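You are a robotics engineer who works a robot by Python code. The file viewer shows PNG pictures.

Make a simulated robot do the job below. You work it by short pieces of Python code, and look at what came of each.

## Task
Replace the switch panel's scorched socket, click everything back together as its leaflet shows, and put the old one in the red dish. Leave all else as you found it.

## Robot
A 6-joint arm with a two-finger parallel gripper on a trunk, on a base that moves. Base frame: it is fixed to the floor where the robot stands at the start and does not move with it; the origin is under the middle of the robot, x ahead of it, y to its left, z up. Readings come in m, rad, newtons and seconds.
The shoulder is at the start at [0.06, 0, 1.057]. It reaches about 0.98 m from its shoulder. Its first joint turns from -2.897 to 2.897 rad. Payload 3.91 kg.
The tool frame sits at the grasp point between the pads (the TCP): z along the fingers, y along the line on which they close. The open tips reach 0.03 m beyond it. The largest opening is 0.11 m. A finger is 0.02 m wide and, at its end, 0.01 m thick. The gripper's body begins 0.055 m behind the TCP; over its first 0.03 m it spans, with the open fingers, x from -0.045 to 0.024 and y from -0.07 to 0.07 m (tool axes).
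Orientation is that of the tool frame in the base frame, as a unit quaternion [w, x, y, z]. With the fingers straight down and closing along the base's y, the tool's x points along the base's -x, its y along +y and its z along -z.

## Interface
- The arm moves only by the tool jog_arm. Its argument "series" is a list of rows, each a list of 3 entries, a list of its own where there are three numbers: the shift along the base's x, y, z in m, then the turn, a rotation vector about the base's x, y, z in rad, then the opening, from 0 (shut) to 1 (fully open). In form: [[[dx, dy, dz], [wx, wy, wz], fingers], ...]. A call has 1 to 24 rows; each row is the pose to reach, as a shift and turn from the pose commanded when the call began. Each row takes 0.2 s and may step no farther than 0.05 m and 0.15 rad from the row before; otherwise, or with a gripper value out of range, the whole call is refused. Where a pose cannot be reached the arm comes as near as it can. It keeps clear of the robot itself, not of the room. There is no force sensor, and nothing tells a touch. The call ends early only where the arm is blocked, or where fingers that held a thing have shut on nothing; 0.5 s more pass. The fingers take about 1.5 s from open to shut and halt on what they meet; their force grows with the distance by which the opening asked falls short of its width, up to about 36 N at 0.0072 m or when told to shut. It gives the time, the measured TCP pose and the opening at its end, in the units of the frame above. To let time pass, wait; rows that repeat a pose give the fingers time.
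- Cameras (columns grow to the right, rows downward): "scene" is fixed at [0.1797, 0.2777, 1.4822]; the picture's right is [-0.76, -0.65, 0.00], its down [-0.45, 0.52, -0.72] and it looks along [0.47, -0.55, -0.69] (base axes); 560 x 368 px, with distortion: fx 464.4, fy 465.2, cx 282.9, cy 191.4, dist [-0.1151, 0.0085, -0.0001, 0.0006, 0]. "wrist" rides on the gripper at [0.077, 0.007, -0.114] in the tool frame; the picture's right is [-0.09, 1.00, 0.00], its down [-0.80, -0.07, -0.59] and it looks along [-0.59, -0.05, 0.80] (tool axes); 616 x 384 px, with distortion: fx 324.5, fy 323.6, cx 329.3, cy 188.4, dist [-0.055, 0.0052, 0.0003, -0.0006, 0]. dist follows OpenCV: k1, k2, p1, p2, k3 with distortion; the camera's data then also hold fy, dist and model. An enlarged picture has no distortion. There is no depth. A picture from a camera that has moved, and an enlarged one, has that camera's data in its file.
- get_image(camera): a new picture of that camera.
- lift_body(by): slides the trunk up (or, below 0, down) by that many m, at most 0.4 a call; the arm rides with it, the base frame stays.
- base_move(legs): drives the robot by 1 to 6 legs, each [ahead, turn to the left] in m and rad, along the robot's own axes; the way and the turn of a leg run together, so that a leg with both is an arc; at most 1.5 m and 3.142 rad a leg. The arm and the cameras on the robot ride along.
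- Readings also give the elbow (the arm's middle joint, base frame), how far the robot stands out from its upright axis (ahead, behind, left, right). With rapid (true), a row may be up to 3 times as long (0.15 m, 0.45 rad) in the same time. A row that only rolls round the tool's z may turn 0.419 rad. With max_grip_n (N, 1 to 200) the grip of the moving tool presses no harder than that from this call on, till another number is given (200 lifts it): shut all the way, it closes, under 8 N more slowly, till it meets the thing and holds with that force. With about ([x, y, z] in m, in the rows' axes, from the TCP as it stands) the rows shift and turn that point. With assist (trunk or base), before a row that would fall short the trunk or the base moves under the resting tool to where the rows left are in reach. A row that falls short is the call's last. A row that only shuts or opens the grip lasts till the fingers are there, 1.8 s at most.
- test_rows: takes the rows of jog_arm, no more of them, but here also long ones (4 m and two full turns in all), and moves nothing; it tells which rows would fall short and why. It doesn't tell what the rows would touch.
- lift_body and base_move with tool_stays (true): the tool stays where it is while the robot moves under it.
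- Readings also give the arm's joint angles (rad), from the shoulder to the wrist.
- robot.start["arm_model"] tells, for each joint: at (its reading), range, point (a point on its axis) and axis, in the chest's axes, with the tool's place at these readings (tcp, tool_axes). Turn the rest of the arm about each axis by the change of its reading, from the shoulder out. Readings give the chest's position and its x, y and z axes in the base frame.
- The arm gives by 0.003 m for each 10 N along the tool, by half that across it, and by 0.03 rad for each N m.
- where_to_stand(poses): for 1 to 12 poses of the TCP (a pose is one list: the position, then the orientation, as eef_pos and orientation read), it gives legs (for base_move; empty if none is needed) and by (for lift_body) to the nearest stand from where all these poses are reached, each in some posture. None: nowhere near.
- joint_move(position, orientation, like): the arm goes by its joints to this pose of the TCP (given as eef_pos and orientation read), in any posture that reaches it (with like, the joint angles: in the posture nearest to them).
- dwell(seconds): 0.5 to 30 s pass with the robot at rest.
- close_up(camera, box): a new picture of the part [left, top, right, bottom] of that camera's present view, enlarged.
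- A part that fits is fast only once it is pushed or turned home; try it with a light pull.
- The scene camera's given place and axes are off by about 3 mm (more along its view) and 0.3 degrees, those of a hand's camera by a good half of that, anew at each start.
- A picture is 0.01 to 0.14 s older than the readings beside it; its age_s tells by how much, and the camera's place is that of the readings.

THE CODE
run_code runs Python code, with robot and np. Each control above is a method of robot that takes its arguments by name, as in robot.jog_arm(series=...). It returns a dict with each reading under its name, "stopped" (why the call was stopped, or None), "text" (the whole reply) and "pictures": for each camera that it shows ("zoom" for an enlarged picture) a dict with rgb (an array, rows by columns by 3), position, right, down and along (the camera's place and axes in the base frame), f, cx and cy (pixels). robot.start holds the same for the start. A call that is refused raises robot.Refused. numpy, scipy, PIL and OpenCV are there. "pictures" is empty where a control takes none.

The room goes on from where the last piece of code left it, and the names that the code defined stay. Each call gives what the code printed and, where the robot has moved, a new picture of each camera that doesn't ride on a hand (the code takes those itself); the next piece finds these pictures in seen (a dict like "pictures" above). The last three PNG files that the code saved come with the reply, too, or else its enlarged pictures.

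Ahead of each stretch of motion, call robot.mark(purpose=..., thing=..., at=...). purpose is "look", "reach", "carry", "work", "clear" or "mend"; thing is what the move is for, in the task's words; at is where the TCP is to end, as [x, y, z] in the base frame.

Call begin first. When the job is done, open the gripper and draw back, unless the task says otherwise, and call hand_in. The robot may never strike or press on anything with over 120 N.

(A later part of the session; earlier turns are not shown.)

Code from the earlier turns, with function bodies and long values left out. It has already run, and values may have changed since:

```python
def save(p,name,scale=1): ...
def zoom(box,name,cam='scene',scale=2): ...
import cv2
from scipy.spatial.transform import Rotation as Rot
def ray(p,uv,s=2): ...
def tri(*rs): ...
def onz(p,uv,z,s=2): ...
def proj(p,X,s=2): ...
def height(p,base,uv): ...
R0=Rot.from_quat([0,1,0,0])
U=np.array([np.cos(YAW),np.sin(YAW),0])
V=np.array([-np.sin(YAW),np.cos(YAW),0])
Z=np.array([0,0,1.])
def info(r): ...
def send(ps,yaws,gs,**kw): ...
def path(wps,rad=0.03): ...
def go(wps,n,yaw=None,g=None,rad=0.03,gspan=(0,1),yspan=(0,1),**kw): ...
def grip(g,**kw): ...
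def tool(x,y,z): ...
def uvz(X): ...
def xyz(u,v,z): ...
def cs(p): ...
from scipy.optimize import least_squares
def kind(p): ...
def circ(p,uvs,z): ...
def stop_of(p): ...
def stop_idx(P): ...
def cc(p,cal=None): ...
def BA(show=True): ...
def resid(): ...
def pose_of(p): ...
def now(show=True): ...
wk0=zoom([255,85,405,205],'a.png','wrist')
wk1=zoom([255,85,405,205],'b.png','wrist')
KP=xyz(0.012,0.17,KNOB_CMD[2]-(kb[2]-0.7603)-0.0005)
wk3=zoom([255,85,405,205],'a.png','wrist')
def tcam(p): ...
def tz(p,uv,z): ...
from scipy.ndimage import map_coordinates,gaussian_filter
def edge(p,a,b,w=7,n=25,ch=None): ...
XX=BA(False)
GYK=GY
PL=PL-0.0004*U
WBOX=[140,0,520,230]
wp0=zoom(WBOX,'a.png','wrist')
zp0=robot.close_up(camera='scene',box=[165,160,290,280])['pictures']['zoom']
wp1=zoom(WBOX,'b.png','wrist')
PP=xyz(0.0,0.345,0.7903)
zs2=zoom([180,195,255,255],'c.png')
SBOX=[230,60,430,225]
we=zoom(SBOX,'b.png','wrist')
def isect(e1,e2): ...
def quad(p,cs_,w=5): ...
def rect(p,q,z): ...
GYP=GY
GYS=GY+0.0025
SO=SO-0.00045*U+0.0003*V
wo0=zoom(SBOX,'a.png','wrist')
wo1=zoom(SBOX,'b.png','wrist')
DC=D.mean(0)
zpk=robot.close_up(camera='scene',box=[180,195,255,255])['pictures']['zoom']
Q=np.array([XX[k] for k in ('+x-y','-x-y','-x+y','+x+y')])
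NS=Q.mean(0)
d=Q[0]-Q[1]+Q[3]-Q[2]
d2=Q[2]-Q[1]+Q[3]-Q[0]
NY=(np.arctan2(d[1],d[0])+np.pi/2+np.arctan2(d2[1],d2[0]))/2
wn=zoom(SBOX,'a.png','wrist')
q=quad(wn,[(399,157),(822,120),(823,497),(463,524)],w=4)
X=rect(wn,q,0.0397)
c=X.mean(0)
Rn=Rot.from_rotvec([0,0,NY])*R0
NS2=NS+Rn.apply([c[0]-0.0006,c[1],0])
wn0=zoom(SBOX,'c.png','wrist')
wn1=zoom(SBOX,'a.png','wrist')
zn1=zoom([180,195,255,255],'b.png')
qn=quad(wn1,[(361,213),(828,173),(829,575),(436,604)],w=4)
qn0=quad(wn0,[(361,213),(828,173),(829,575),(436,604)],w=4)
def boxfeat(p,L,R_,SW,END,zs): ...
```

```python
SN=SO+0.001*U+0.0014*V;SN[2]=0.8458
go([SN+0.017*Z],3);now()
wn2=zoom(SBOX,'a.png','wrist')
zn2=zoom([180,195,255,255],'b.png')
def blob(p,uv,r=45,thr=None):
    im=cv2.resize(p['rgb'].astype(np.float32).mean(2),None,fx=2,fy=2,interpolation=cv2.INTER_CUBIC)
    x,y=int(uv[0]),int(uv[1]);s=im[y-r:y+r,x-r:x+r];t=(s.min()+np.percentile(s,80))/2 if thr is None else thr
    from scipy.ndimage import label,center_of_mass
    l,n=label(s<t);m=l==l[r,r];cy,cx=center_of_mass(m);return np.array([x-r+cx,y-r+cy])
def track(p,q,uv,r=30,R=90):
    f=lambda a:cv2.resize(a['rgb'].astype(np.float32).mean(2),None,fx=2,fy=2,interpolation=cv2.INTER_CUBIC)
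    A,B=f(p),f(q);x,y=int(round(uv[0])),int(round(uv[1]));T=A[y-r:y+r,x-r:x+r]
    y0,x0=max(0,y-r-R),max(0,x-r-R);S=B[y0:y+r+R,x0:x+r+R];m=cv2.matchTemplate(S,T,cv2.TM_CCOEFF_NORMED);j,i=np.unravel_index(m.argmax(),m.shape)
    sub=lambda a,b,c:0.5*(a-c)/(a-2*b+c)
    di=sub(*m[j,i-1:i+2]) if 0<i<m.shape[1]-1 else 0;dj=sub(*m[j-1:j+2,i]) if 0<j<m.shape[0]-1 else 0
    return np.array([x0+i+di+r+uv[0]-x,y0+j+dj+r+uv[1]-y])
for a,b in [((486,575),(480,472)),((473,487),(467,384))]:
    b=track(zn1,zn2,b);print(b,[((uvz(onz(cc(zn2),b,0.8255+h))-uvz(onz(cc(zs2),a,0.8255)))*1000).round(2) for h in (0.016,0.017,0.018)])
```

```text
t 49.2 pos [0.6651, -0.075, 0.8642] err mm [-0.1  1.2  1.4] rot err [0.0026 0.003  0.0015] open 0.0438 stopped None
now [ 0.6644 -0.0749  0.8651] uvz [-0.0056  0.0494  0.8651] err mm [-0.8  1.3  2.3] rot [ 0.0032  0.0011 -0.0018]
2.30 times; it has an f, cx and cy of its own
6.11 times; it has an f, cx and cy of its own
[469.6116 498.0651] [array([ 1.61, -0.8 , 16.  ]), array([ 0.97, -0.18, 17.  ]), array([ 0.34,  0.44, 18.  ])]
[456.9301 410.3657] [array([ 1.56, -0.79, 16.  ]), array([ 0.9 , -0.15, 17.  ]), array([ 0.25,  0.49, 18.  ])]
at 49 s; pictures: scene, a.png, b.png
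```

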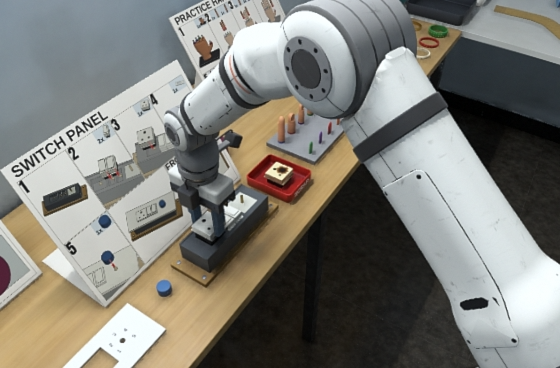

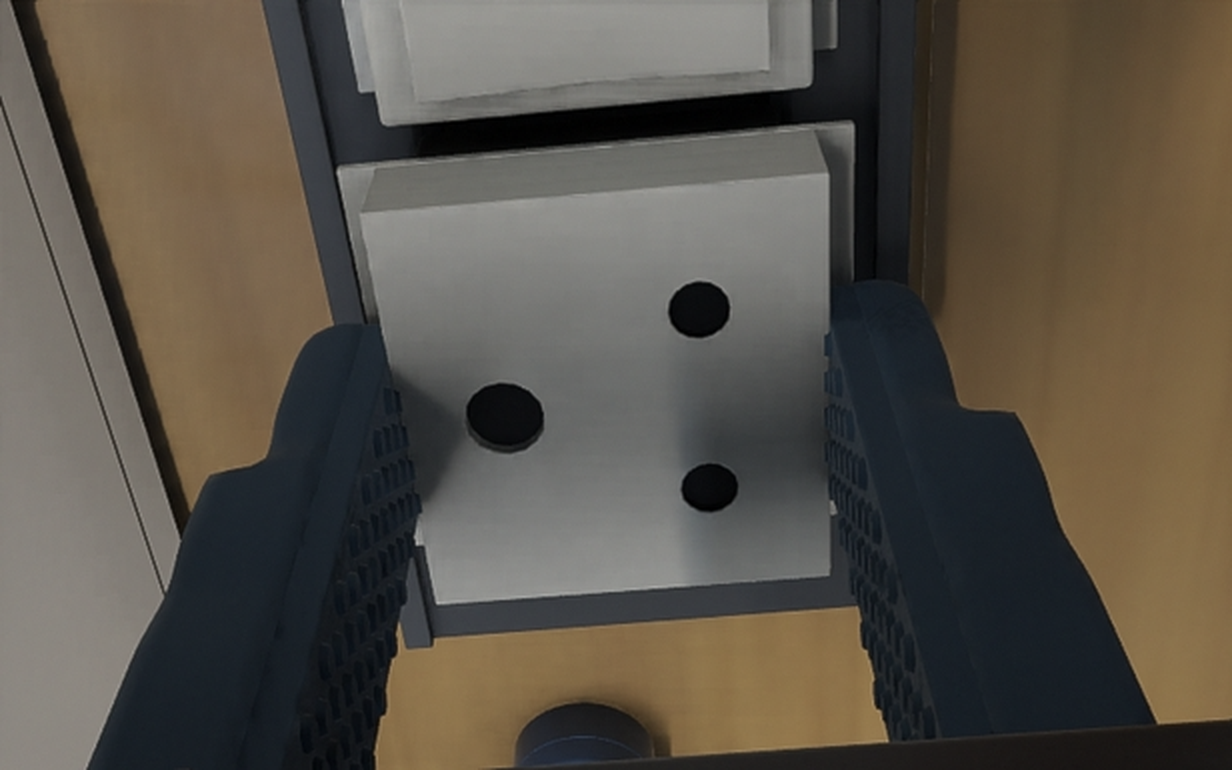

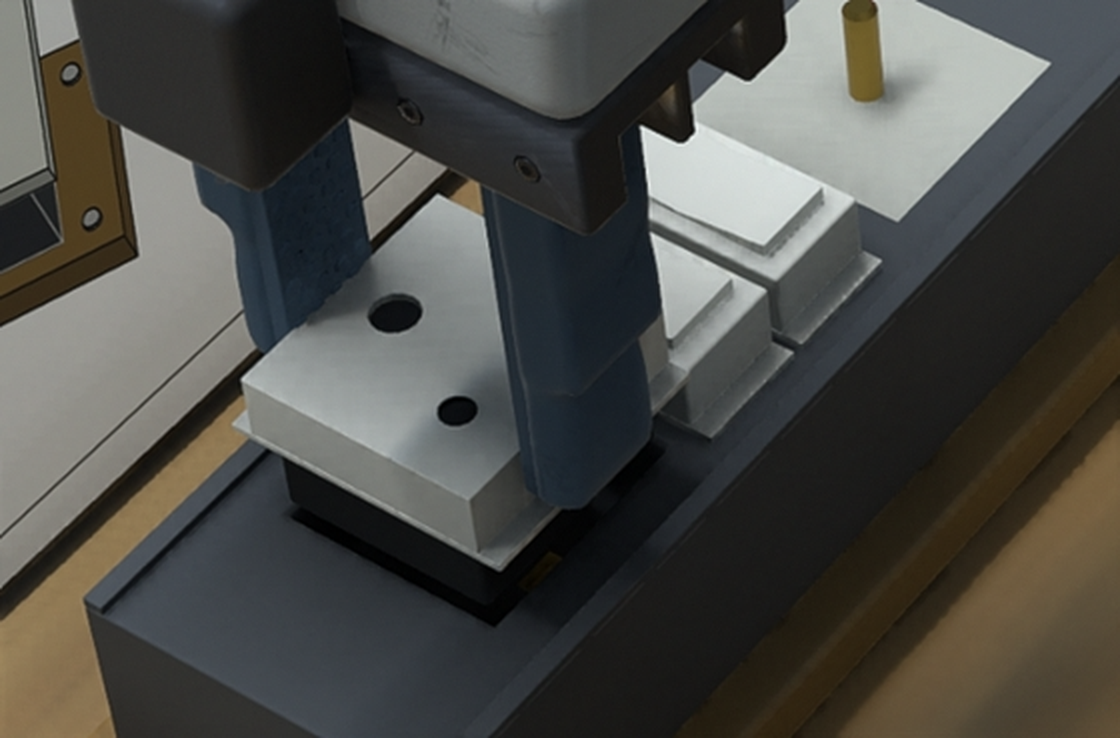

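```python
boxfeat(wn2,((264,5),(331,315)),((916,5),(908,275)),((400,125),(795,88)),((445,636),(845,607)),[0.038,0.039,0.040])
```

```text
0.038 L [[38.44, -34.3], [2.44, -34.14]] R [[32.37, 34.98], [1.51, 35.03]] SW [[28.0, -20.06], [28.2, 21.01]] END [[-48.98, -28.45], [-48.64, 28.07]]
0.039 L [[38.2, -34.55], [1.98, -34.39]] R [[32.09, 35.16], [1.04, 35.21]] SW [[27.68, -20.23], [27.87, 21.1]] END [[-49.74, -28.66], [-49.4, 28.2]]
0.04 L [[37.96, -34.8], [1.52, -34.63]] R [[31.82, 35.33], [0.58, 35.38]] SW [[27.35, -20.4], [27.55, 21.2]] END [[-50.51, -28.87], [-50.16, 28.32]]
at 49 s; pictures: none, as the robot has not moved
```

```python
SN=SN-0.0004*U-0.0003*V;SN[2]=0.8452
robot.mark(purpose='work',thing='new socket: press it home',at=SN.tolist())
hs=[0.016,0.013,0.009,0.005,0.002,-0.001,-0.003,-0.005]
send([SN+h*Z for h in hs],[GYS]*len(hs),[0]*len(hs));now()
wn3=zoom(SBOX,'a.png','wrist')
zn3=zoom([180,195,255,255],'b.png')
print(blob(zs2,(473,487),28),blob(zn3,(473,487),28))
print(blob(wn2,(505,416),55),blob(wn3,(505,416),55))
```

```text
t 51.0 pos [0.6641, -0.0754, 0.8467] err mm [-0.7  1.2  6.5] rot err [0.0013 0.0015 0.0015] open 0.0438 stopped None
now [ 0.6645 -0.0758  0.8467] uvz [-0.0057  0.0485  0.8467] err mm [-0.3  0.7  6.5] rot [ 0.0027 -0.0011 -0.0031]
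2.30 times; it has an f, cx and cy of its own
6.11 times; it has an f, cx and cy of its own
[473.198  487.4146] [473.5525 487.5536]
[504.0167 417.6763] [504.3007 417.7223]
at 51 s; pictures: scene, a.png, b.png
```

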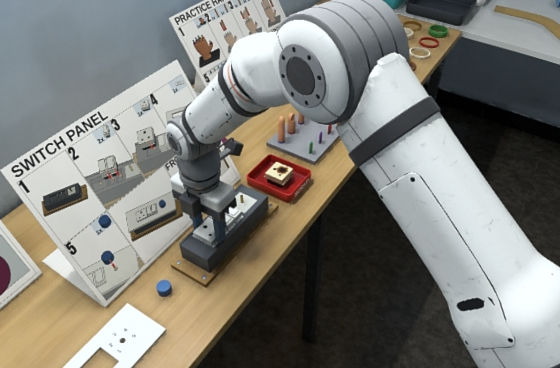

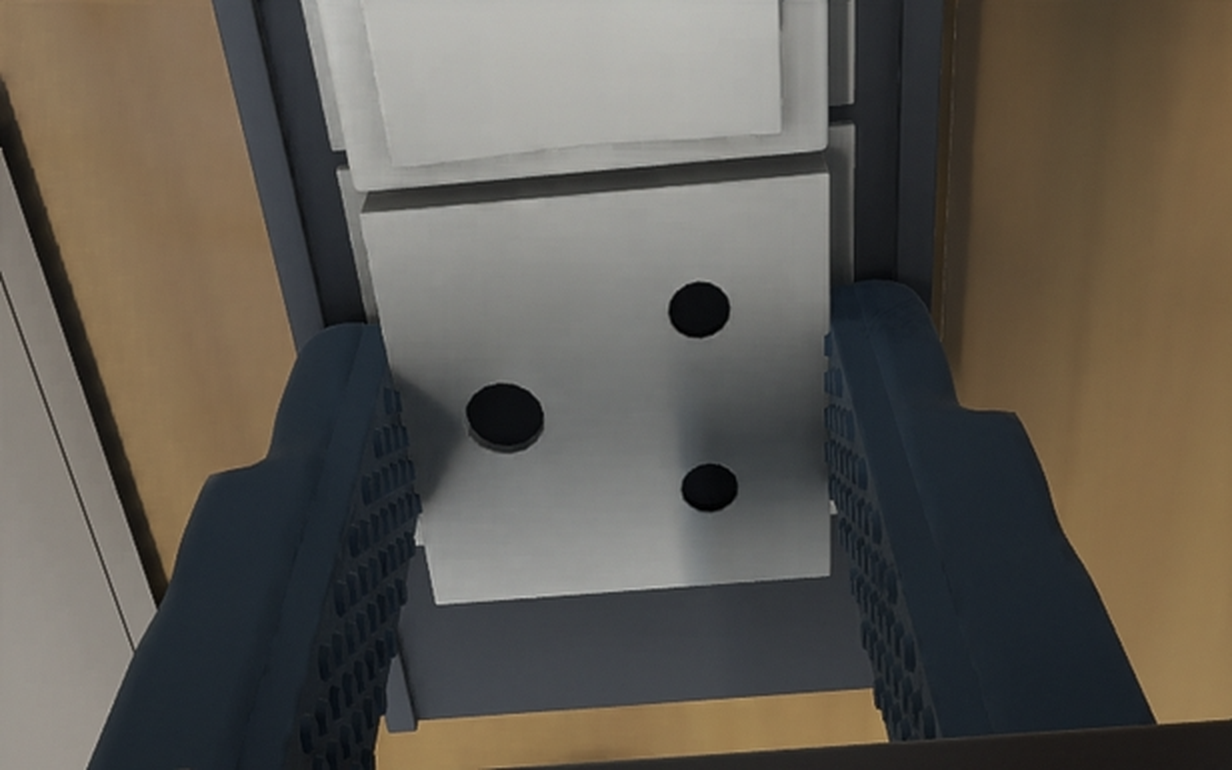

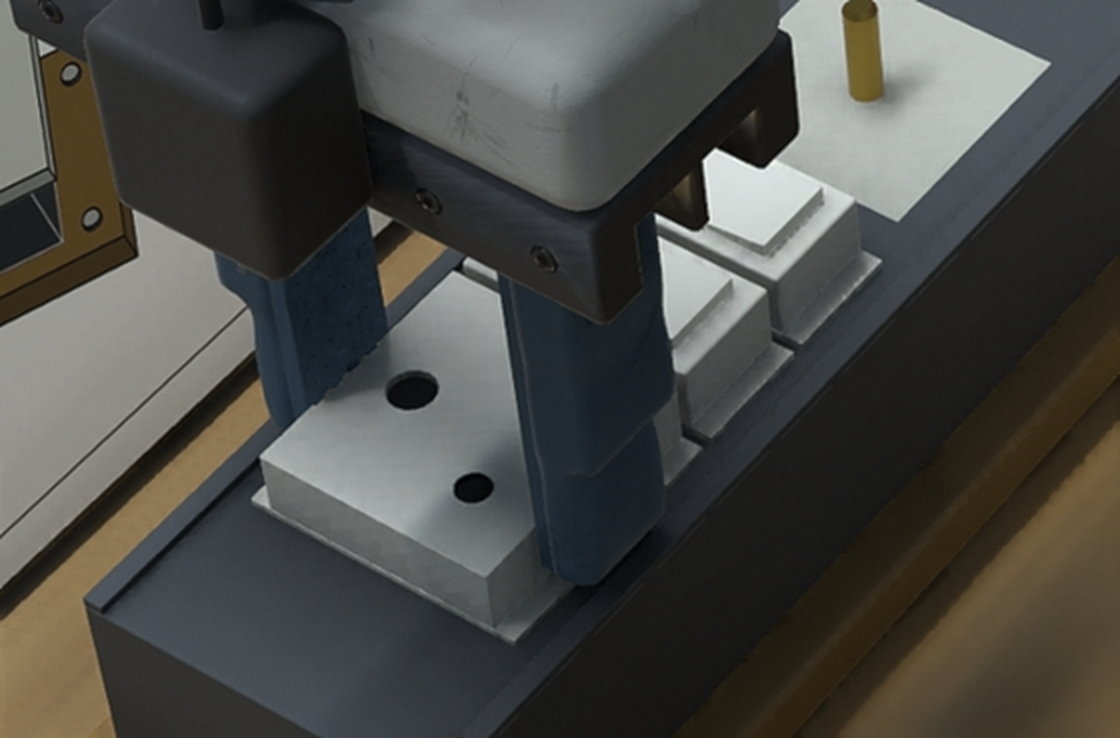

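```python
robot.mark(purpose='work',thing='new socket: light pull to check the fit',at=[SN[0],SN[1],0.848])
go([[SN[0],SN[1],0.8479]],3);now()
zn4=zoom([180,195,255,255],'b.png')
wn4=robot.close_up(camera='wrist',box=SBOX)['pictures']['zoom']
print(blob(zn3,(473,487),28),blob(zn4,(473,487),28));print(blob(wn4,(505,416),55))
```

```text
t 51.9 pos [0.6641, -0.0754, 0.8467] err mm [-0.7  1.2 -1.2] rot err [0.0013 0.0015 0.0015] open 0.0438 stopped None
now [ 0.6645 -0.0758  0.8467] uvz [-0.0056  0.0485  0.8467] err mm [-0.3  0.8 -1.2] rot [ 0.0032 -0.0001 -0.0031]
6.11 times; it has an f, cx and cy of its own
[473.5525 487.5536] [473.4471 487.466 ]
[504.2369 417.7467]
at 52 s; pictures: scene, b.png
```

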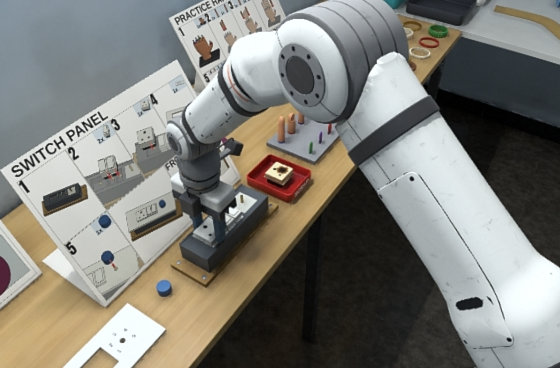

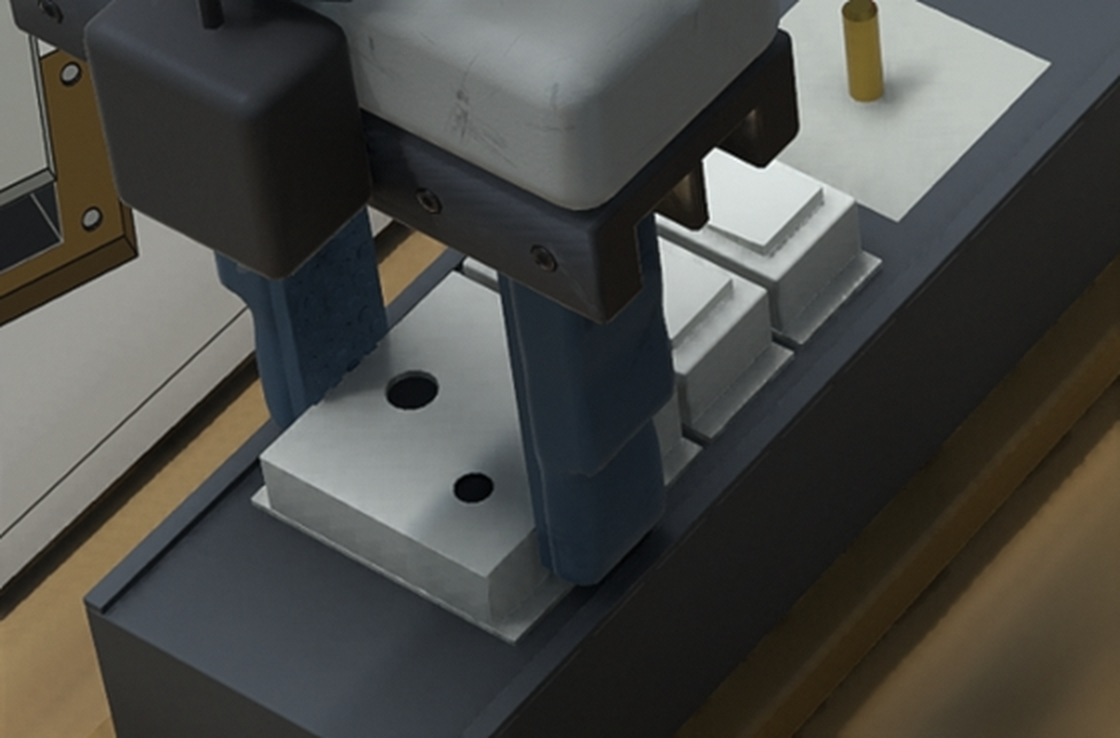

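```python
robot.mark(purpose='clear',thing='new socket',at=[SN[0],SN[1],0.885])
grip(0.56)
zn5=robot.close_up(camera='scene',box=[180,195,255,255])['pictures']['zoom']
print('socket',blob(zn5,(473,487),28),'hand screw',track(zn4,zn5,(428,201),r=24,R=30))
PG=PP.copy();PG[2]=0.7898
robot.mark(purpose='reach',thing='cover plate on the table',at=PG.tolist())
go([[SN[0],SN[1],0.888],[PG[0],PG[1],0.87],PG],15,yaw=GYP,g=1.0,gspan=(0.2,0.6),rad=0.035);now()
wp4=zoom(WBOX,'a.png','wrist')
for uv in [(419,149),(518,278),(665,262),(762,347),(441,375)]:
    a=track(wp1,wp4,uv,r=34,R=40);print(uv,a,((tz(wp4,a,0.0245)-tz(wp1,uv,0.0245))*1000).round(2))
```

```text
t 52.7 pos [0.6642, -0.0763, 0.8496] err mm [-0.6  0.3  1.7] rot err [0.0013 0.0015 0.0015] open 0.0618 stopped None
socket [473.3445 487.5861] hand screw [433.6094 187.0331]
t 56.1 pos [0.6268, 0.2184, 0.7904] err mm [-1.  -0.1  0.6] rot err [0.0011 0.0043 0.0011] open 0.1099 stopped None
now [0.6258 0.2186 0.7907] uvz [-0.002   0.3454  0.7907] err mm [-2.   0.1  0.9] rot [ 0.0017  0.0046 -0.0016]
1.56 times; it has an f, cx and cy of its own
(419, 149) [408.8039 146.1598] [ 0.45 -1.23  0.  ]
(518, 278) [509.0932 275.8042] [ 0.41 -1.18  0.  ]
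(665, 262) [656.6667 259.7715] [ 0.4  -1.12  0.  ]
(762, 347) [755.4005 344.7843] [ 0.41 -0.94  0.  ]
(441, 375) [430.8368 372.9872] [ 0.44 -1.42  0.  ]
at 56 s; pictures: scene, a.png
```

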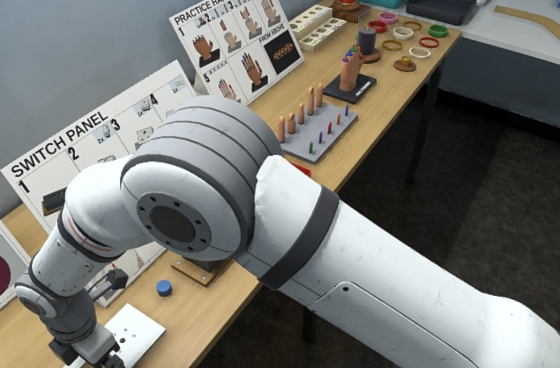

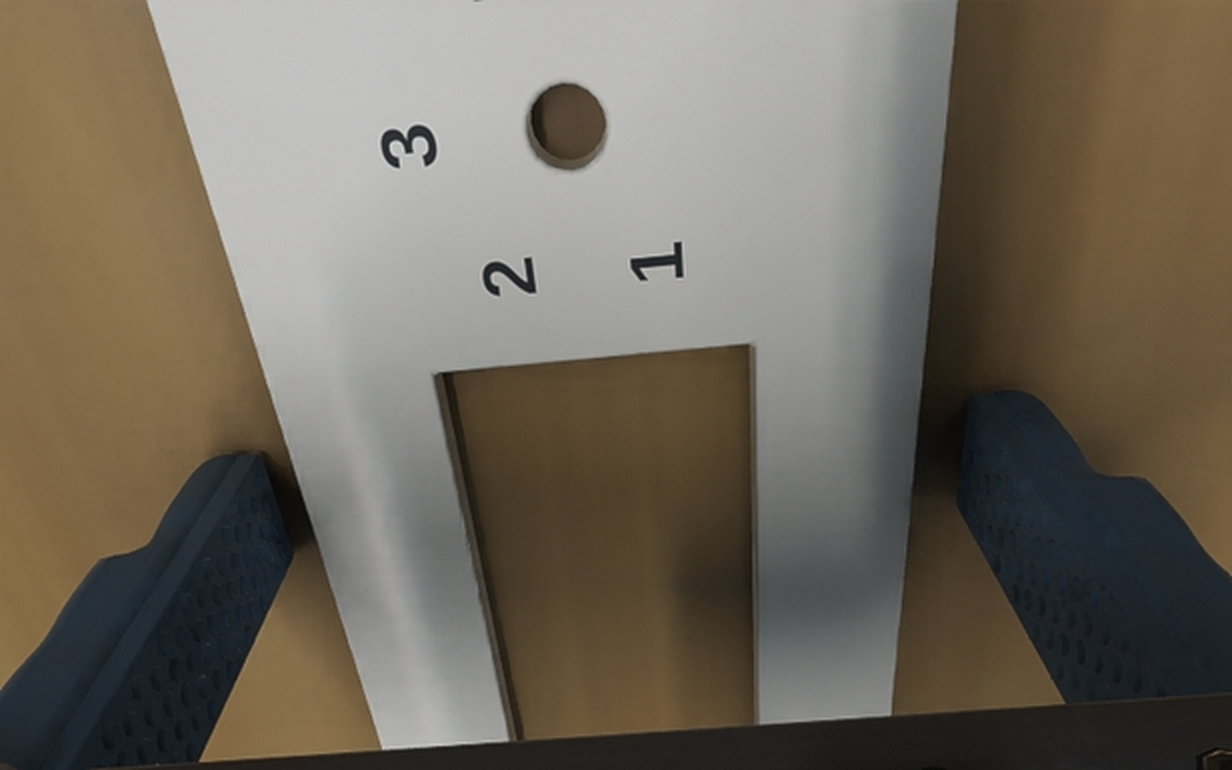

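```python
grip(0.0)
robot.mark(purpose='carry',thing='cover plate back onto the switch panel',at=PL.tolist())
PL2=PL+0.0004*V+0.0004*U
go([[PG[0],PG[1],0.884],[PL2[0],PL2[1],0.884],PL2+0.021*Z],17,rad=0.04);now()
wp5=zoom(WBOX,'a.png','wrist')
zp5=zoom([165,160,290,280],'b.png')
for uv in [(419,149),(518,278),(665,262)]:
    a=track(wp1,wp5,uv,r=34,R=40);print(uv,a,((tz(wp5,a,0.0245)-tz(wp1,uv,0.0245))*1000).round(2))
for p in (wp0,wp1,wp5):
    print([(tz(p,uv,0.0245)*1000).round(2) for uv in edge(p,(162,10),(288,440),ch=[0,0,1],w=9)+edge(p,(345,620),(383,740),ch=[0,0,1],w=9)+edge(p,(965,10),(929,390),ch=[0,0,1],w=9)+edge(p,(912,560),(898,705),ch=[0,0,1],w=9)])
```

```text
t 57.3 pos [0.6269, 0.2185, 0.7902] err mm [-0.9  0.   0.4] rot err [0.0011 0.0043 0.0011] open 0.0949 stopped None
t 61.1 pos [0.6738, -0.1278, 0.8679] err mm [ 1.4 -0.5  1.9] rot err [0.0011 0.0043 0.0011] open 0.0949 stopped None
now [ 0.6734 -0.127   0.8664] uvz [-0.0041 -0.0035  0.8664] err mm [1.  0.3 0.4] rot [ 0.0026  0.0046 -0.0007]
1.56 times; it has an f, cx and cy of its own
3.05 times; it has an f, cx and cy of its own
(419, 149) [416.9499 143.0574] [ 0.71 -0.12  0.  ]
(518, 278) [517.0024 273.5344] [ 0.62 -0.05  0.  ]
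(665, 262) [664.9079 257.4639] [0.61 0.02 0.  ]
[array([ 70.37, -48.34,  24.5 ]), array([ 14.18, -48.  ,  24.5 ]), array([-19.95, -47.82,  24.5 ]), array([-48.16, -47.66,  24.5 ]), array([61.99, 47.41, 24.5 ]), array([13.67, 47.49, 24.5 ]), array([-16.26,  47.65,  24.5 ]), array([-48.  ,  47.75,  24.5 ])]
[array([ 70.38, -48.3 ,  24.5 ]), array([ 14.19, -47.98,  24.5 ]), array([-19.94, -47.8 ,  24.5 ]), array([-48.16, -47.65,  24.5 ]), array([61.99, 47.42, 24.5 ]), array([13.68, 47.44, 24.5 ]), array([-16.26,  47.62,  24.5 ]), array([-48.  ,  47.73,  24.5 ])]
[array([ 70.33, -48.62,  24.5 ]), array([ 14.12, -48.29,  24.5 ]), array([-20.02, -48.09,  24.5 ]), array([-48.24, -47.92,  24.5 ]), array([61.95, 47.66, 24.5 ]), array([13.64, 47.65, 24.5 ]), array([-16.3 ,  47.83,  24.5 ]), array([-48.04,  47.9 ,  24.5 ])]
at 61 s; pictures: scene, a.png, b.png
```

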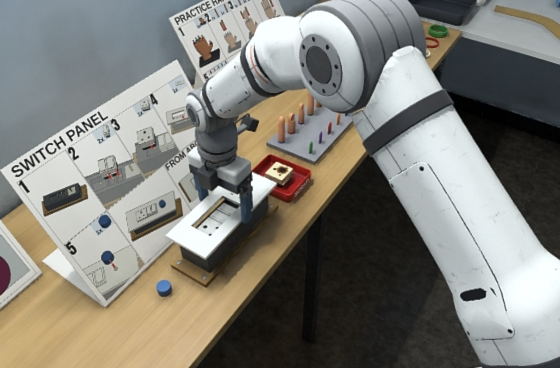

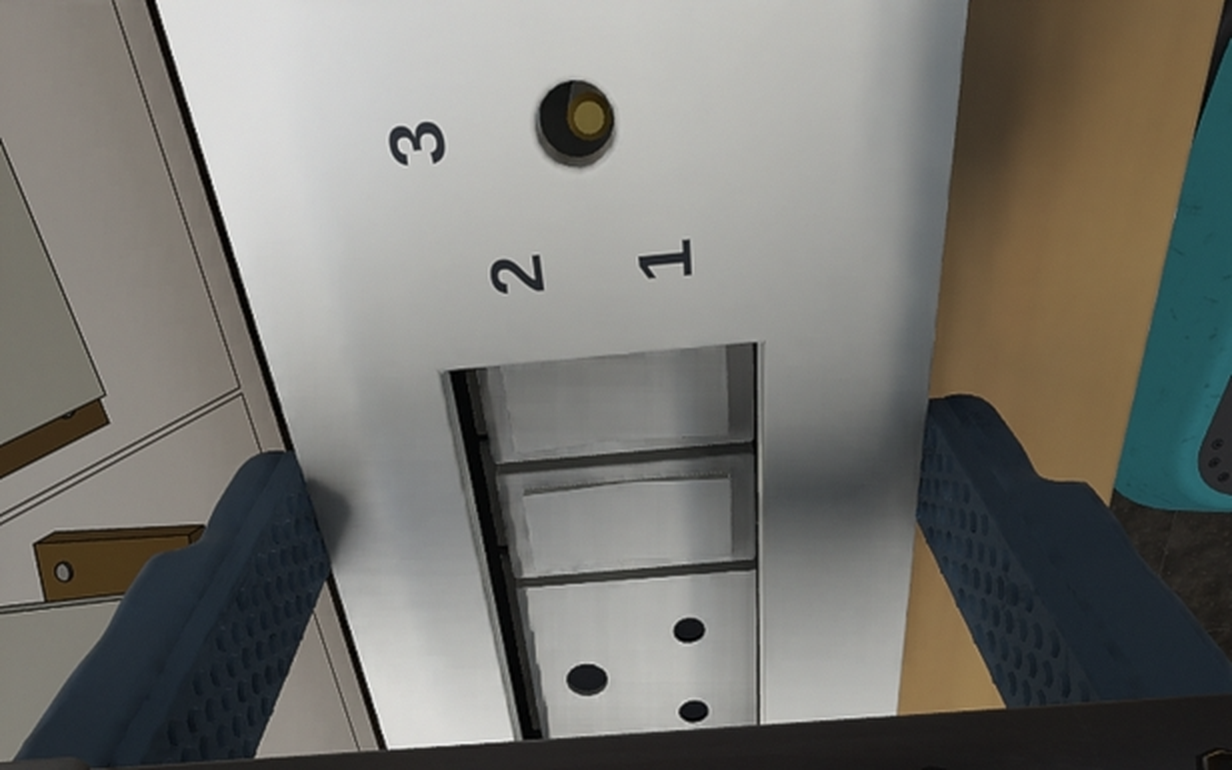

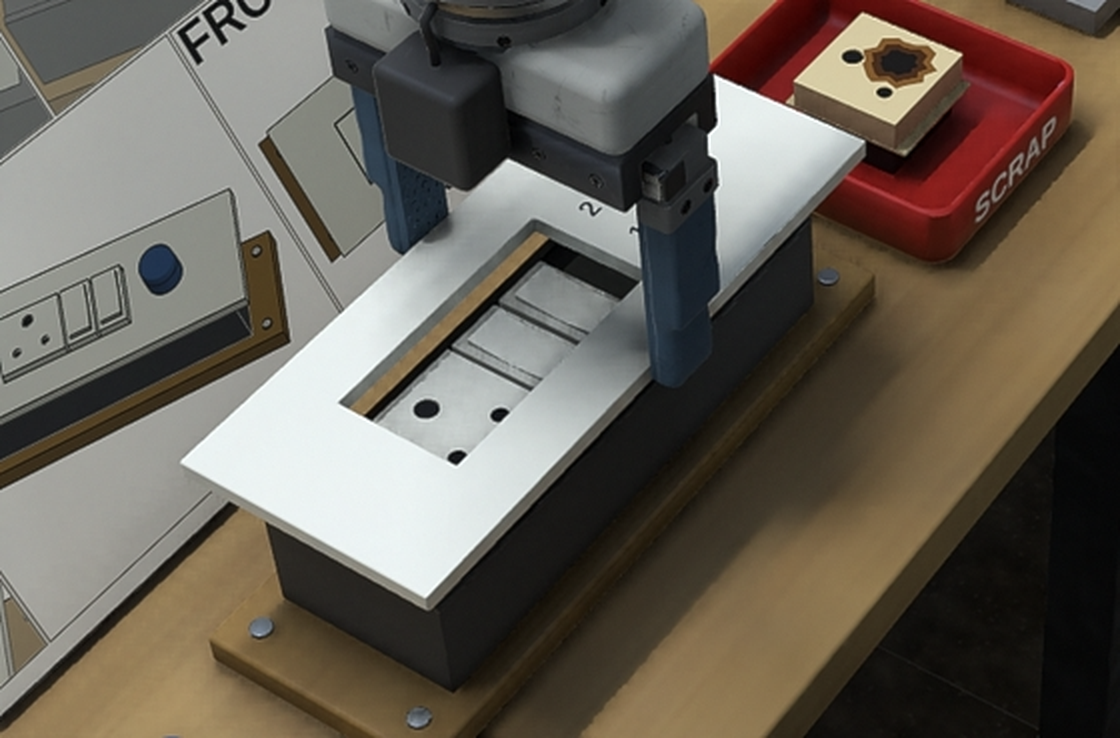

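```python
def plate_scene(p,cor):
    # cor: left, near, right corners of the top face
    l,n_,r=[np.array(c,float) for c in cor];u=(l-n_);v=(r-n_)
    e1=edge(p,n_+0.05*u,n_+0.95*u,w=4)
    e2=edge(p,n_+0.03*v,n_+0.4*v,w=4);e3=edge(p,n_+0.75*v,n_+0.97*v,w=4)
    return e1,e2,e3
def plate_off(p,cor,hs):
    A=plate_scene(zp0,[(194,515),(437,651),(868,192)]);B=plate_scene(p,cor)
    for h in hs:
        f=lambda q,e,z,k:np.array([uvz(onz(cc(q),uv,z))[k] for uv in e])*1000
        print(h,'dv',(f(p,B[0],0.8208+h,1)-f(zp0,A[0],0.8208,1)).round(2),'du',(f(p,B[1]+B[2],0.8208+h,0)-f(zp0,A[1]+A[2],0.8208,0)).round(2))
plate_off(zp5,[(180,463),(427,600),(866,140)],[0.020,0.021,0.022])
print('seat shaft',tz(wp0,(575,150),0.0245-0.0105)*1000,'hole',tz(wp1,(576.5,129.5),0.0245)*1000)
for h in (0.020,0.021,0.022):
    print(h,'shaft',tz(wp5,(589,117),0.0238+h-0.0105)*1000,'hole',tz(wp5,(575.5,124),0.0238)*1000)
    z=0.0238+h-0.0047
    print('  holes',[(tz(wp5,blob(wp5,uv,r),z)*1000).round(2) for uv,r in [((587,679),30),((689,630),24),((693,709),14)]])
    print('  sock edge',[(tz(wp5,uv,z)*1000).round(2) for uv in edge(wp5,(535,586),(745,571),w=4)])
print('seat sock edge',[(tz(wp0,uv,0.0198)*1000).round(2) for uv in edge(wp0,(510,657),(750,638),w=4)])
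print('in-hand socket holes',[(tz(wn4,blob(wn4,uv,r),0.0212)*1000).round(2) for uv,r in [((505,416),55),((699,309),45),((709,487),45)]])
```

```text
0.02 dv [-2.03 -2.08] du [2.4  2.41 2.37 2.49]
0.021 dv [-1.48 -1.52] du [1.8  1.81 1.77 1.89]
0.022 dv [-0.93 -0.97] du [1.2  1.21 1.17 1.29]
seat shaft [52.7952 -0.1685 14.    ] hole [53.1121 -0.2513 24.5   ]
0.02 shaft [52.9109  1.1639 33.3   ] hole [53.8777 -0.2744 23.8   ]
  holes [array([-48.89,  -9.82,  39.1 ]), array([-38.43,  10.95,  39.1 ]), array([-59.13,  10.94,  39.1 ])]
  sock edge [array([-25.88, -17.06,  39.1 ]), array([-25.63,  21.81,  39.1 ])]
0.021 shaft [52.741   1.1283 34.3   ] hole [53.8777 -0.2744 23.8   ]
  holes [array([-49.71,  -9.93,  40.1 ]), array([-39.18,  10.98,  40.1 ]), array([-60.02,  10.97,  40.1 ])]
  sock edge [array([-26.55, -17.22,  40.1 ]), array([-26.3 ,  21.91,  40.1 ])]
0.022 shaft [52.5712  1.0926 35.3   ] hole [53.8777 -0.2744 23.8   ]
  holes [array([-50.53, -10.03,  41.1 ]), array([-39.93,  11.01,  41.1 ]), array([-60.9,  11. ,  41.1])]
  sock edge [array([-27.22, -17.37,  41.1 ]), array([-26.97,  22.01,  41.1 ])]
seat sock edge [array([-26.86, -20.34,  19.8 ]), array([-26.48,  20.62,  19.8 ])]
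in-hand socket holes [array([  1.86, -11.58,  21.2 ]), array([12.4 ,  9.47, 21.2 ]), array([-8.66,  9.51, 21.2 ])]
at 61 s; pictures: none, as the robot has not moved
```

```python
PL3=PL2-0.00125*U+0.0011*V;PL3[2]=0.8442
go([PL3+0.013*Z],3);now()
wp6=zoom(WBOX,'a.png','wrist')
zp6=zoom([165,160,290,280],'b.png')
cor=[track(zp5,zp6,uv,r=14,R=40) for uv in [(180,463),(427,600),(866,140)]];print(cor)
plate_off(zp6,cor,[0.012,0.013,0.014])
```

```text
t 62.3 pos [0.6721, -0.126, 0.8566] err mm [ 1.1  0.4 -0.6] rot err [0.0011 0.0043 0.0011] open 0.0949 stopped None
now [ 0.6716 -0.125   0.8595] uvz [-0.0056 -0.0012  0.8595] err mm [0.6 1.4 2.3] rot [ 0.0047  0.0051 -0.0026]
1.56 times; it has an f, cx and cy of its own
3.05 times; it has an f, cx and cy of its own
[array([186.0168, 488.8752]), array([432.1905, 626.138 ]), array([869.1875, 164.5787])]
0.012 dv [0.23 0.2 ] du [-0.1  -0.16 -0.25 -0.22]
0.013 dv [0.77 0.75] du [-0.69 -0.75 -0.84 -0.8 ]
0.014 dv [1.31 1.29] du [-1.28 -1.34 -1.43 -1.39]
at 62 s; pictures: scene, a.png, b.png
```

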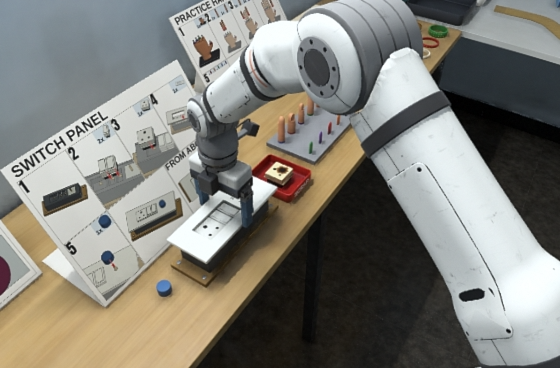

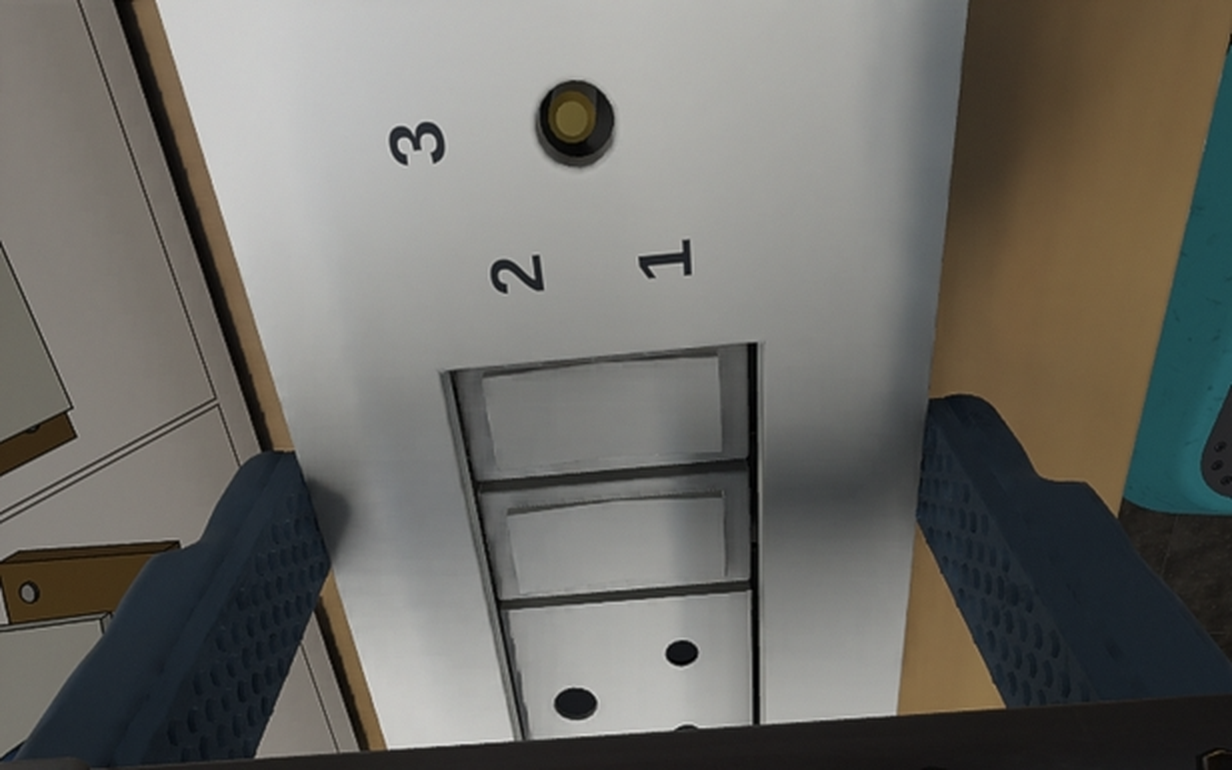

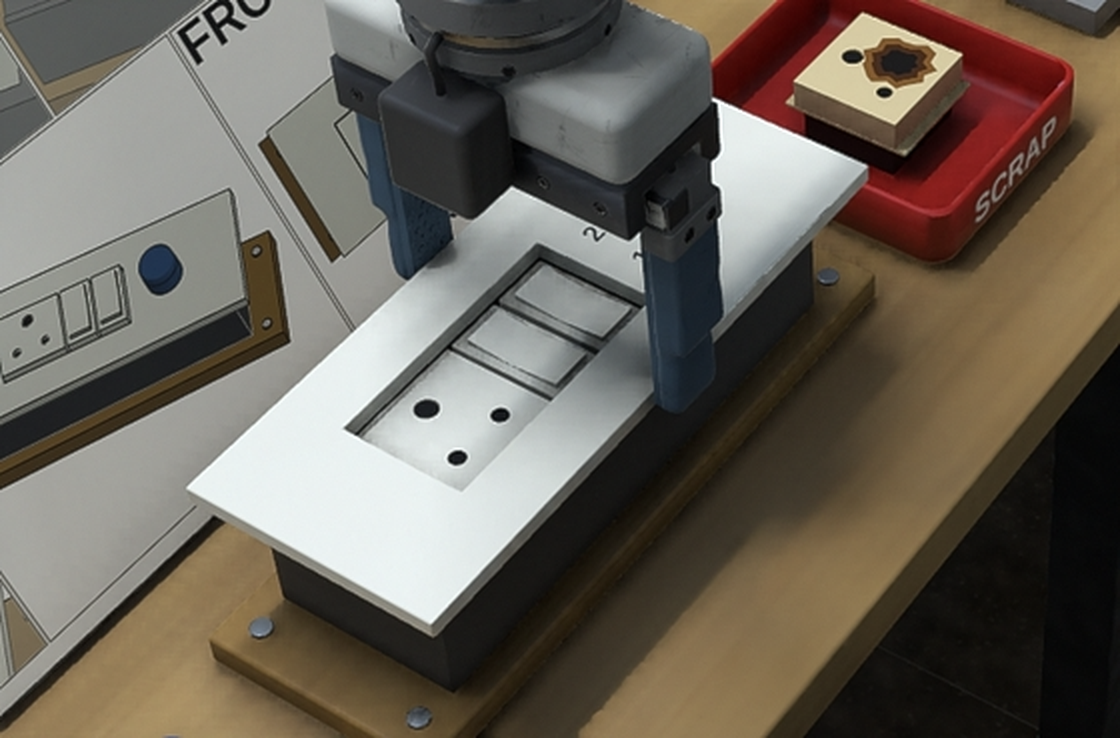

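```python
for h in (0.012,0.013,0.014):
    print(h,'shaft',tz(wp6,(572,118),0.0238+h-0.0105)*1000,'hole',tz(wp6,(575.5,124),0.0238)*1000)
    z=0.0238+h-0.0047
    print('  holes',[(tz(wp6,blob(wp6,uv,r),z)*1000).round(2) for uv,r in [((576,703),28),((681,652),24)]])
    print('  sock edge',[(tz(wp6,uv,z)*1000).round(2) for uv in edge(wp6,(520,608),(740,591),w=4)])
```

```text
0.012 shaft [54.3446 -0.7137 25.3   ] hole [53.8777 -0.2744 23.8   ]
  holes [array([-48.13, -11.78,  31.1 ]), array([-37.57,   9.15,  31.1 ])]
  sock edge [array([-24.95, -19.16,  31.1 ]), array([-24.71,  20.11,  31.1 ])]
0.013 shaft [54.1753 -0.7646 26.3   ] hole [53.8777 -0.2744 23.8   ]
  holes [array([-48.99, -11.9 ,  32.1 ]), array([-38.36,   9.17,  32.1 ])]
  sock edge [array([-25.65, -19.33,  32.1 ]), array([-25.41,  20.21,  32.1 ])]
0.014 shaft [54.0059 -0.8155 27.3   ] hole [53.8777 -0.2744 23.8   ]
  holes [array([-49.85, -12.03,  33.1 ]), array([-39.14,   9.19,  33.1 ])]
  sock edge [array([-26.35, -19.5 ,  33.1 ]), array([-26.11,  20.3 ,  33.1 ])]
at 62 s; pictures: none, as the robot has not moved
```

```python
PL4=PL3+0.0004*U-0.00045*V;PL4[2]=0.8445
robot.mark(purpose='work',thing='cover plate: press it home',at=PL4.tolist())
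hs=[0.0115,0.009,0.006,0.003,0.0,-0.003,-0.0055]
send([PL4+h*Z for h in hs],[GYP]*len(hs),[0]*len(hs));now()
wp7=zoom(WBOX,'a.png','wrist')
zp7=zoom([165,160,290,280],'b.png')
plate_off(zp7,[(194,515),(437,651),(868,192)],[0.0])
for uv in [(417,143),(517,273),(665,257)]: print(track(wp6,wp7,uv,r=34,R=40)-uv)
```

```text
t 63.9 pos [0.6721, -0.126, 0.8453] err mm [0.7 0.8 6.3] rot err [0.0011 0.0043 0.0011] open 0.0949 stopped None
now [ 0.6717 -0.1264  0.8459] uvz [-0.0058 -0.0026  0.8459] err mm [0.2 0.4 6.9] rot [ 0.0031  0.0056 -0.0015]
1.56 times; it has an f, cx and cy of its own
3.05 times; it has an f, cx and cy of its own
0.0 dv [ 0.07 -0.02] du [ 0.05 -0.   -0.19  0.03]
[ 0.0106 -0.0194]
[ 0.0128 -0.014 ]
[ 0.01   -0.0152]
at 64 s; pictures: scene, a.png, b.png
```

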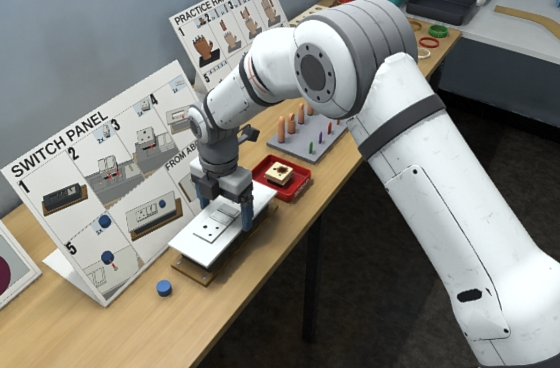

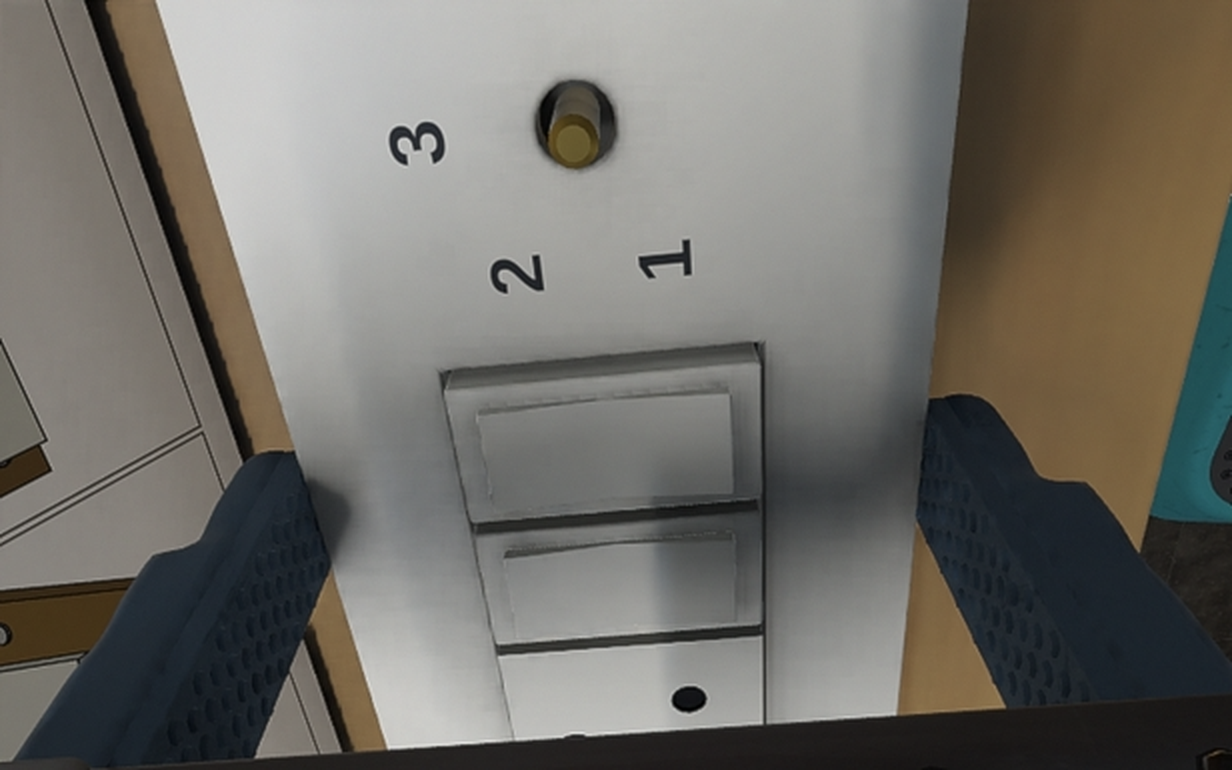

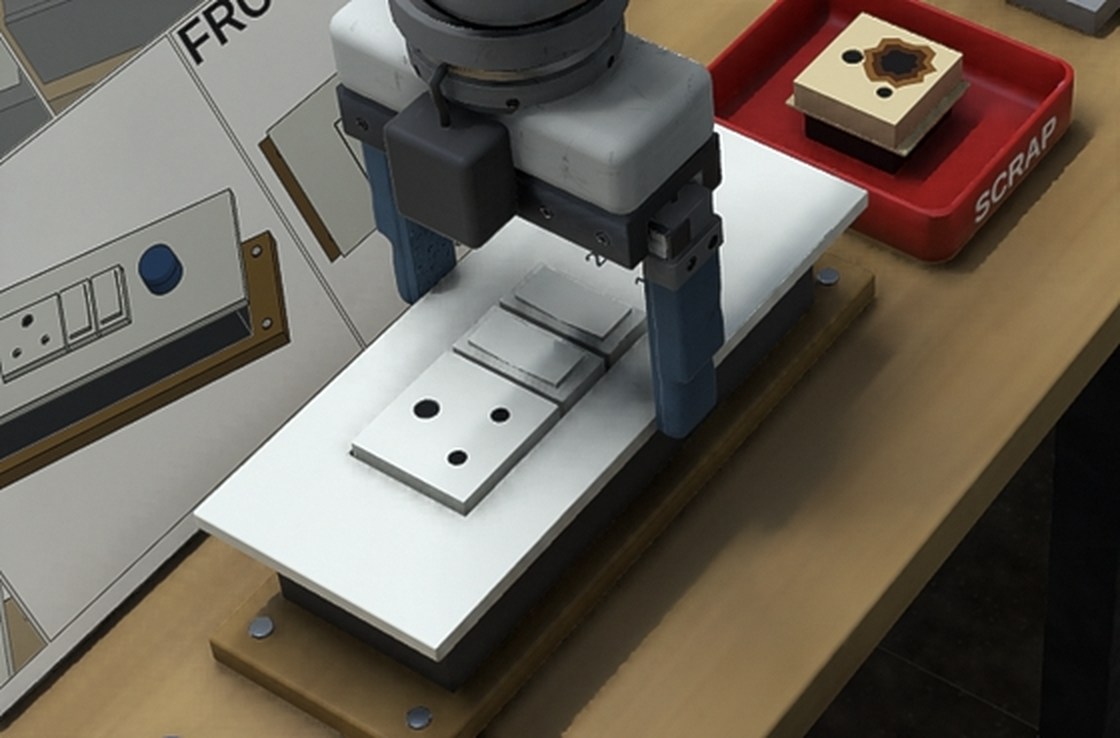

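```python
robot.mark(purpose='work',thing='cover plate: light pull to check the fit',at=[PL4[0],PL4[1],0.8467])
go([[PL4[0],PL4[1],0.8467]],3);now()
zp8=zoom([165,160,290,280],'b.png')
plate_off(zp8,[(194,515),(437,651),(868,192)],[0.0])
```

```text
t 64.7 pos [0.6721, -0.126, 0.8453] err mm [ 0.7  0.8 -1.4] rot err [0.0011 0.0043 0.0011] open 0.0949 stopped None
now [ 0.6716 -0.1264  0.8459] uvz [-0.0058 -0.0026  0.8459] err mm [ 0.2  0.4 -0.8] rot [ 0.0032  0.0057 -0.0014]
3.05 times; it has an f, cx and cy of its own
0.0 dv [ 0.07 -0.03] du [ 0.06 -0.01 -0.17  0.01]
at 65 s; pictures: scene, b.png
```

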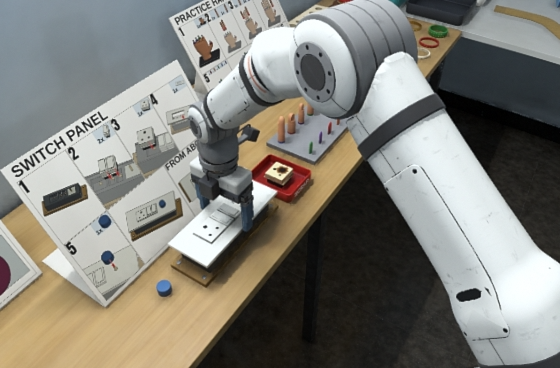

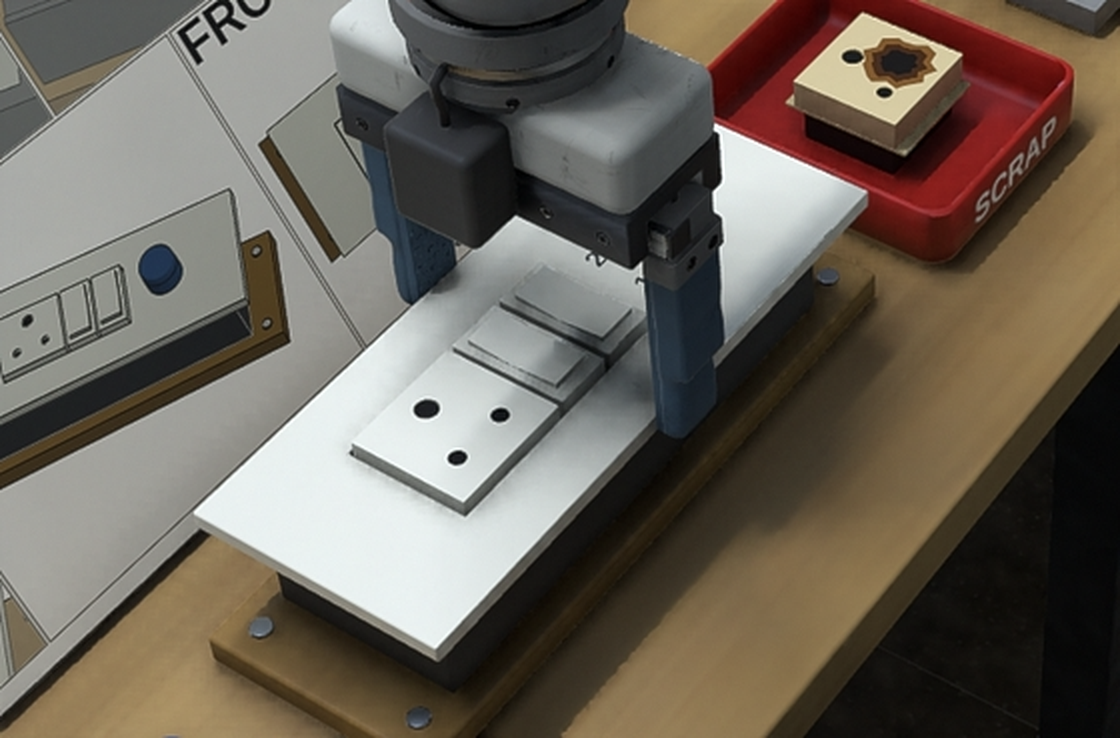

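```python
robot.mark(purpose='clear',thing='cover plate',at=[PL4[0],PL4[1],0.885])
grip(1.0)
zp9=robot.close_up(camera='scene',box=[165,160,290,280])['pictures']['zoom']
plate_off(zp9,[(194,515),(437,651),(868,192)],[0.0]);print('hand',track(zp8,zp9,(602,239),r=16,R=20)-(602,239))
KG=KP+0.0005*U+0.0005*V;KG[2]=0.7916
robot.mark(purpose='reach',thing='knob on the table',at=KG.tolist())
go([[PL4[0],PL4[1],0.885],[KG[0],KG[1],0.88],KG],14,yaw=GYK,g=0.42,gspan=(0.33,0.8),rad=0.03);now()
KBOX=[255,85,405,205]
wk4=zoom(KBOX,'a.png','wrist')
def knob_fit(p,guess):
    # far rim of the top and near rim of the foot -> centre x,y and top z in the tool frame
    im=gaussian_filter(p['rgb'].astype(float)@np.array([1,0,-0.3]),0.6);tc=tcam(p);x=np.array(guess,float)
    for it in range(3):
        obs=[]
        for a,dz in [(a,0.001) for a in np.radians(np.arange(115,246,5))]+[(a,0.016) for a in np.radians(np.arange(-55,56,5))]:
            P=lambda r:proj(tc,x+[r*np.cos(a),r*np.sin(a),dz]);q0=P(0.0136);nn=P(0.0146)-q0;nn/=np.linalg.norm(nn)
            w=[22,8,5][it];q=q0+np.arange(-w,w,0.25)[:,None]*nn;qq=(q+0.5)/2-0.5
            g=np.gradient(map_coordinates(im,[qq[:,1],qq[:,0]],order=3));obs.append((q[np.argmax(g)],dz))
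        f=lambda x:[np.linalg.norm(onz(tc,q,x[2]+dz)[:2]-x[:2])-0.0136 for q,dz in obs]
        s=least_squares(f,x,loss='soft_l1',f_scale=0.0001,x_scale=0.001);x=s.x
    print('knob',(x*1000).round(2),'rms',round(np.median(np.abs(s.fun))*1000,3));return x
for p in (wk0,wk1,wk3,wk4): knob_fit(p,[0,0,0.018 if p is not wk3 else 0.0205])
```

```text
t 65.7 pos [0.6717, -0.1268, 0.8493] err mm [ 0.3 -0.   2.6] rot err [0.0011 0.0043 0.0011] open 0.1101 stopped None
0.0 dv [ 0.07 -0.03] du [ 0.06  0.   -0.07  0.05]
hand [-0.0048 -7.9384]
t 68.8 pos [0.667, 0.0484, 0.7928] err mm [1.9 0.9 1.2] rot err [-0.0002  0.0028  0.0005] open 0.0466 stopped None
now [0.6648 0.0479 0.793 ] uvz [0.0123 0.1709 0.793 ] err mm [-0.3  0.4  1.4] rot [-0.0012  0.0038  0.0001]
3.17 times; it has an f, cx and cy of its own
knob [ 1.86  0.17 13.46] rms 0.049
knob [ 1.74  0.1  13.67] rms 0.052
knob [ 1.74  0.07 16.26] rms 0.054
knob [ 1.63  1.09 13.41] rms 0.055
at 69 s; pictures: scene, a.png
```

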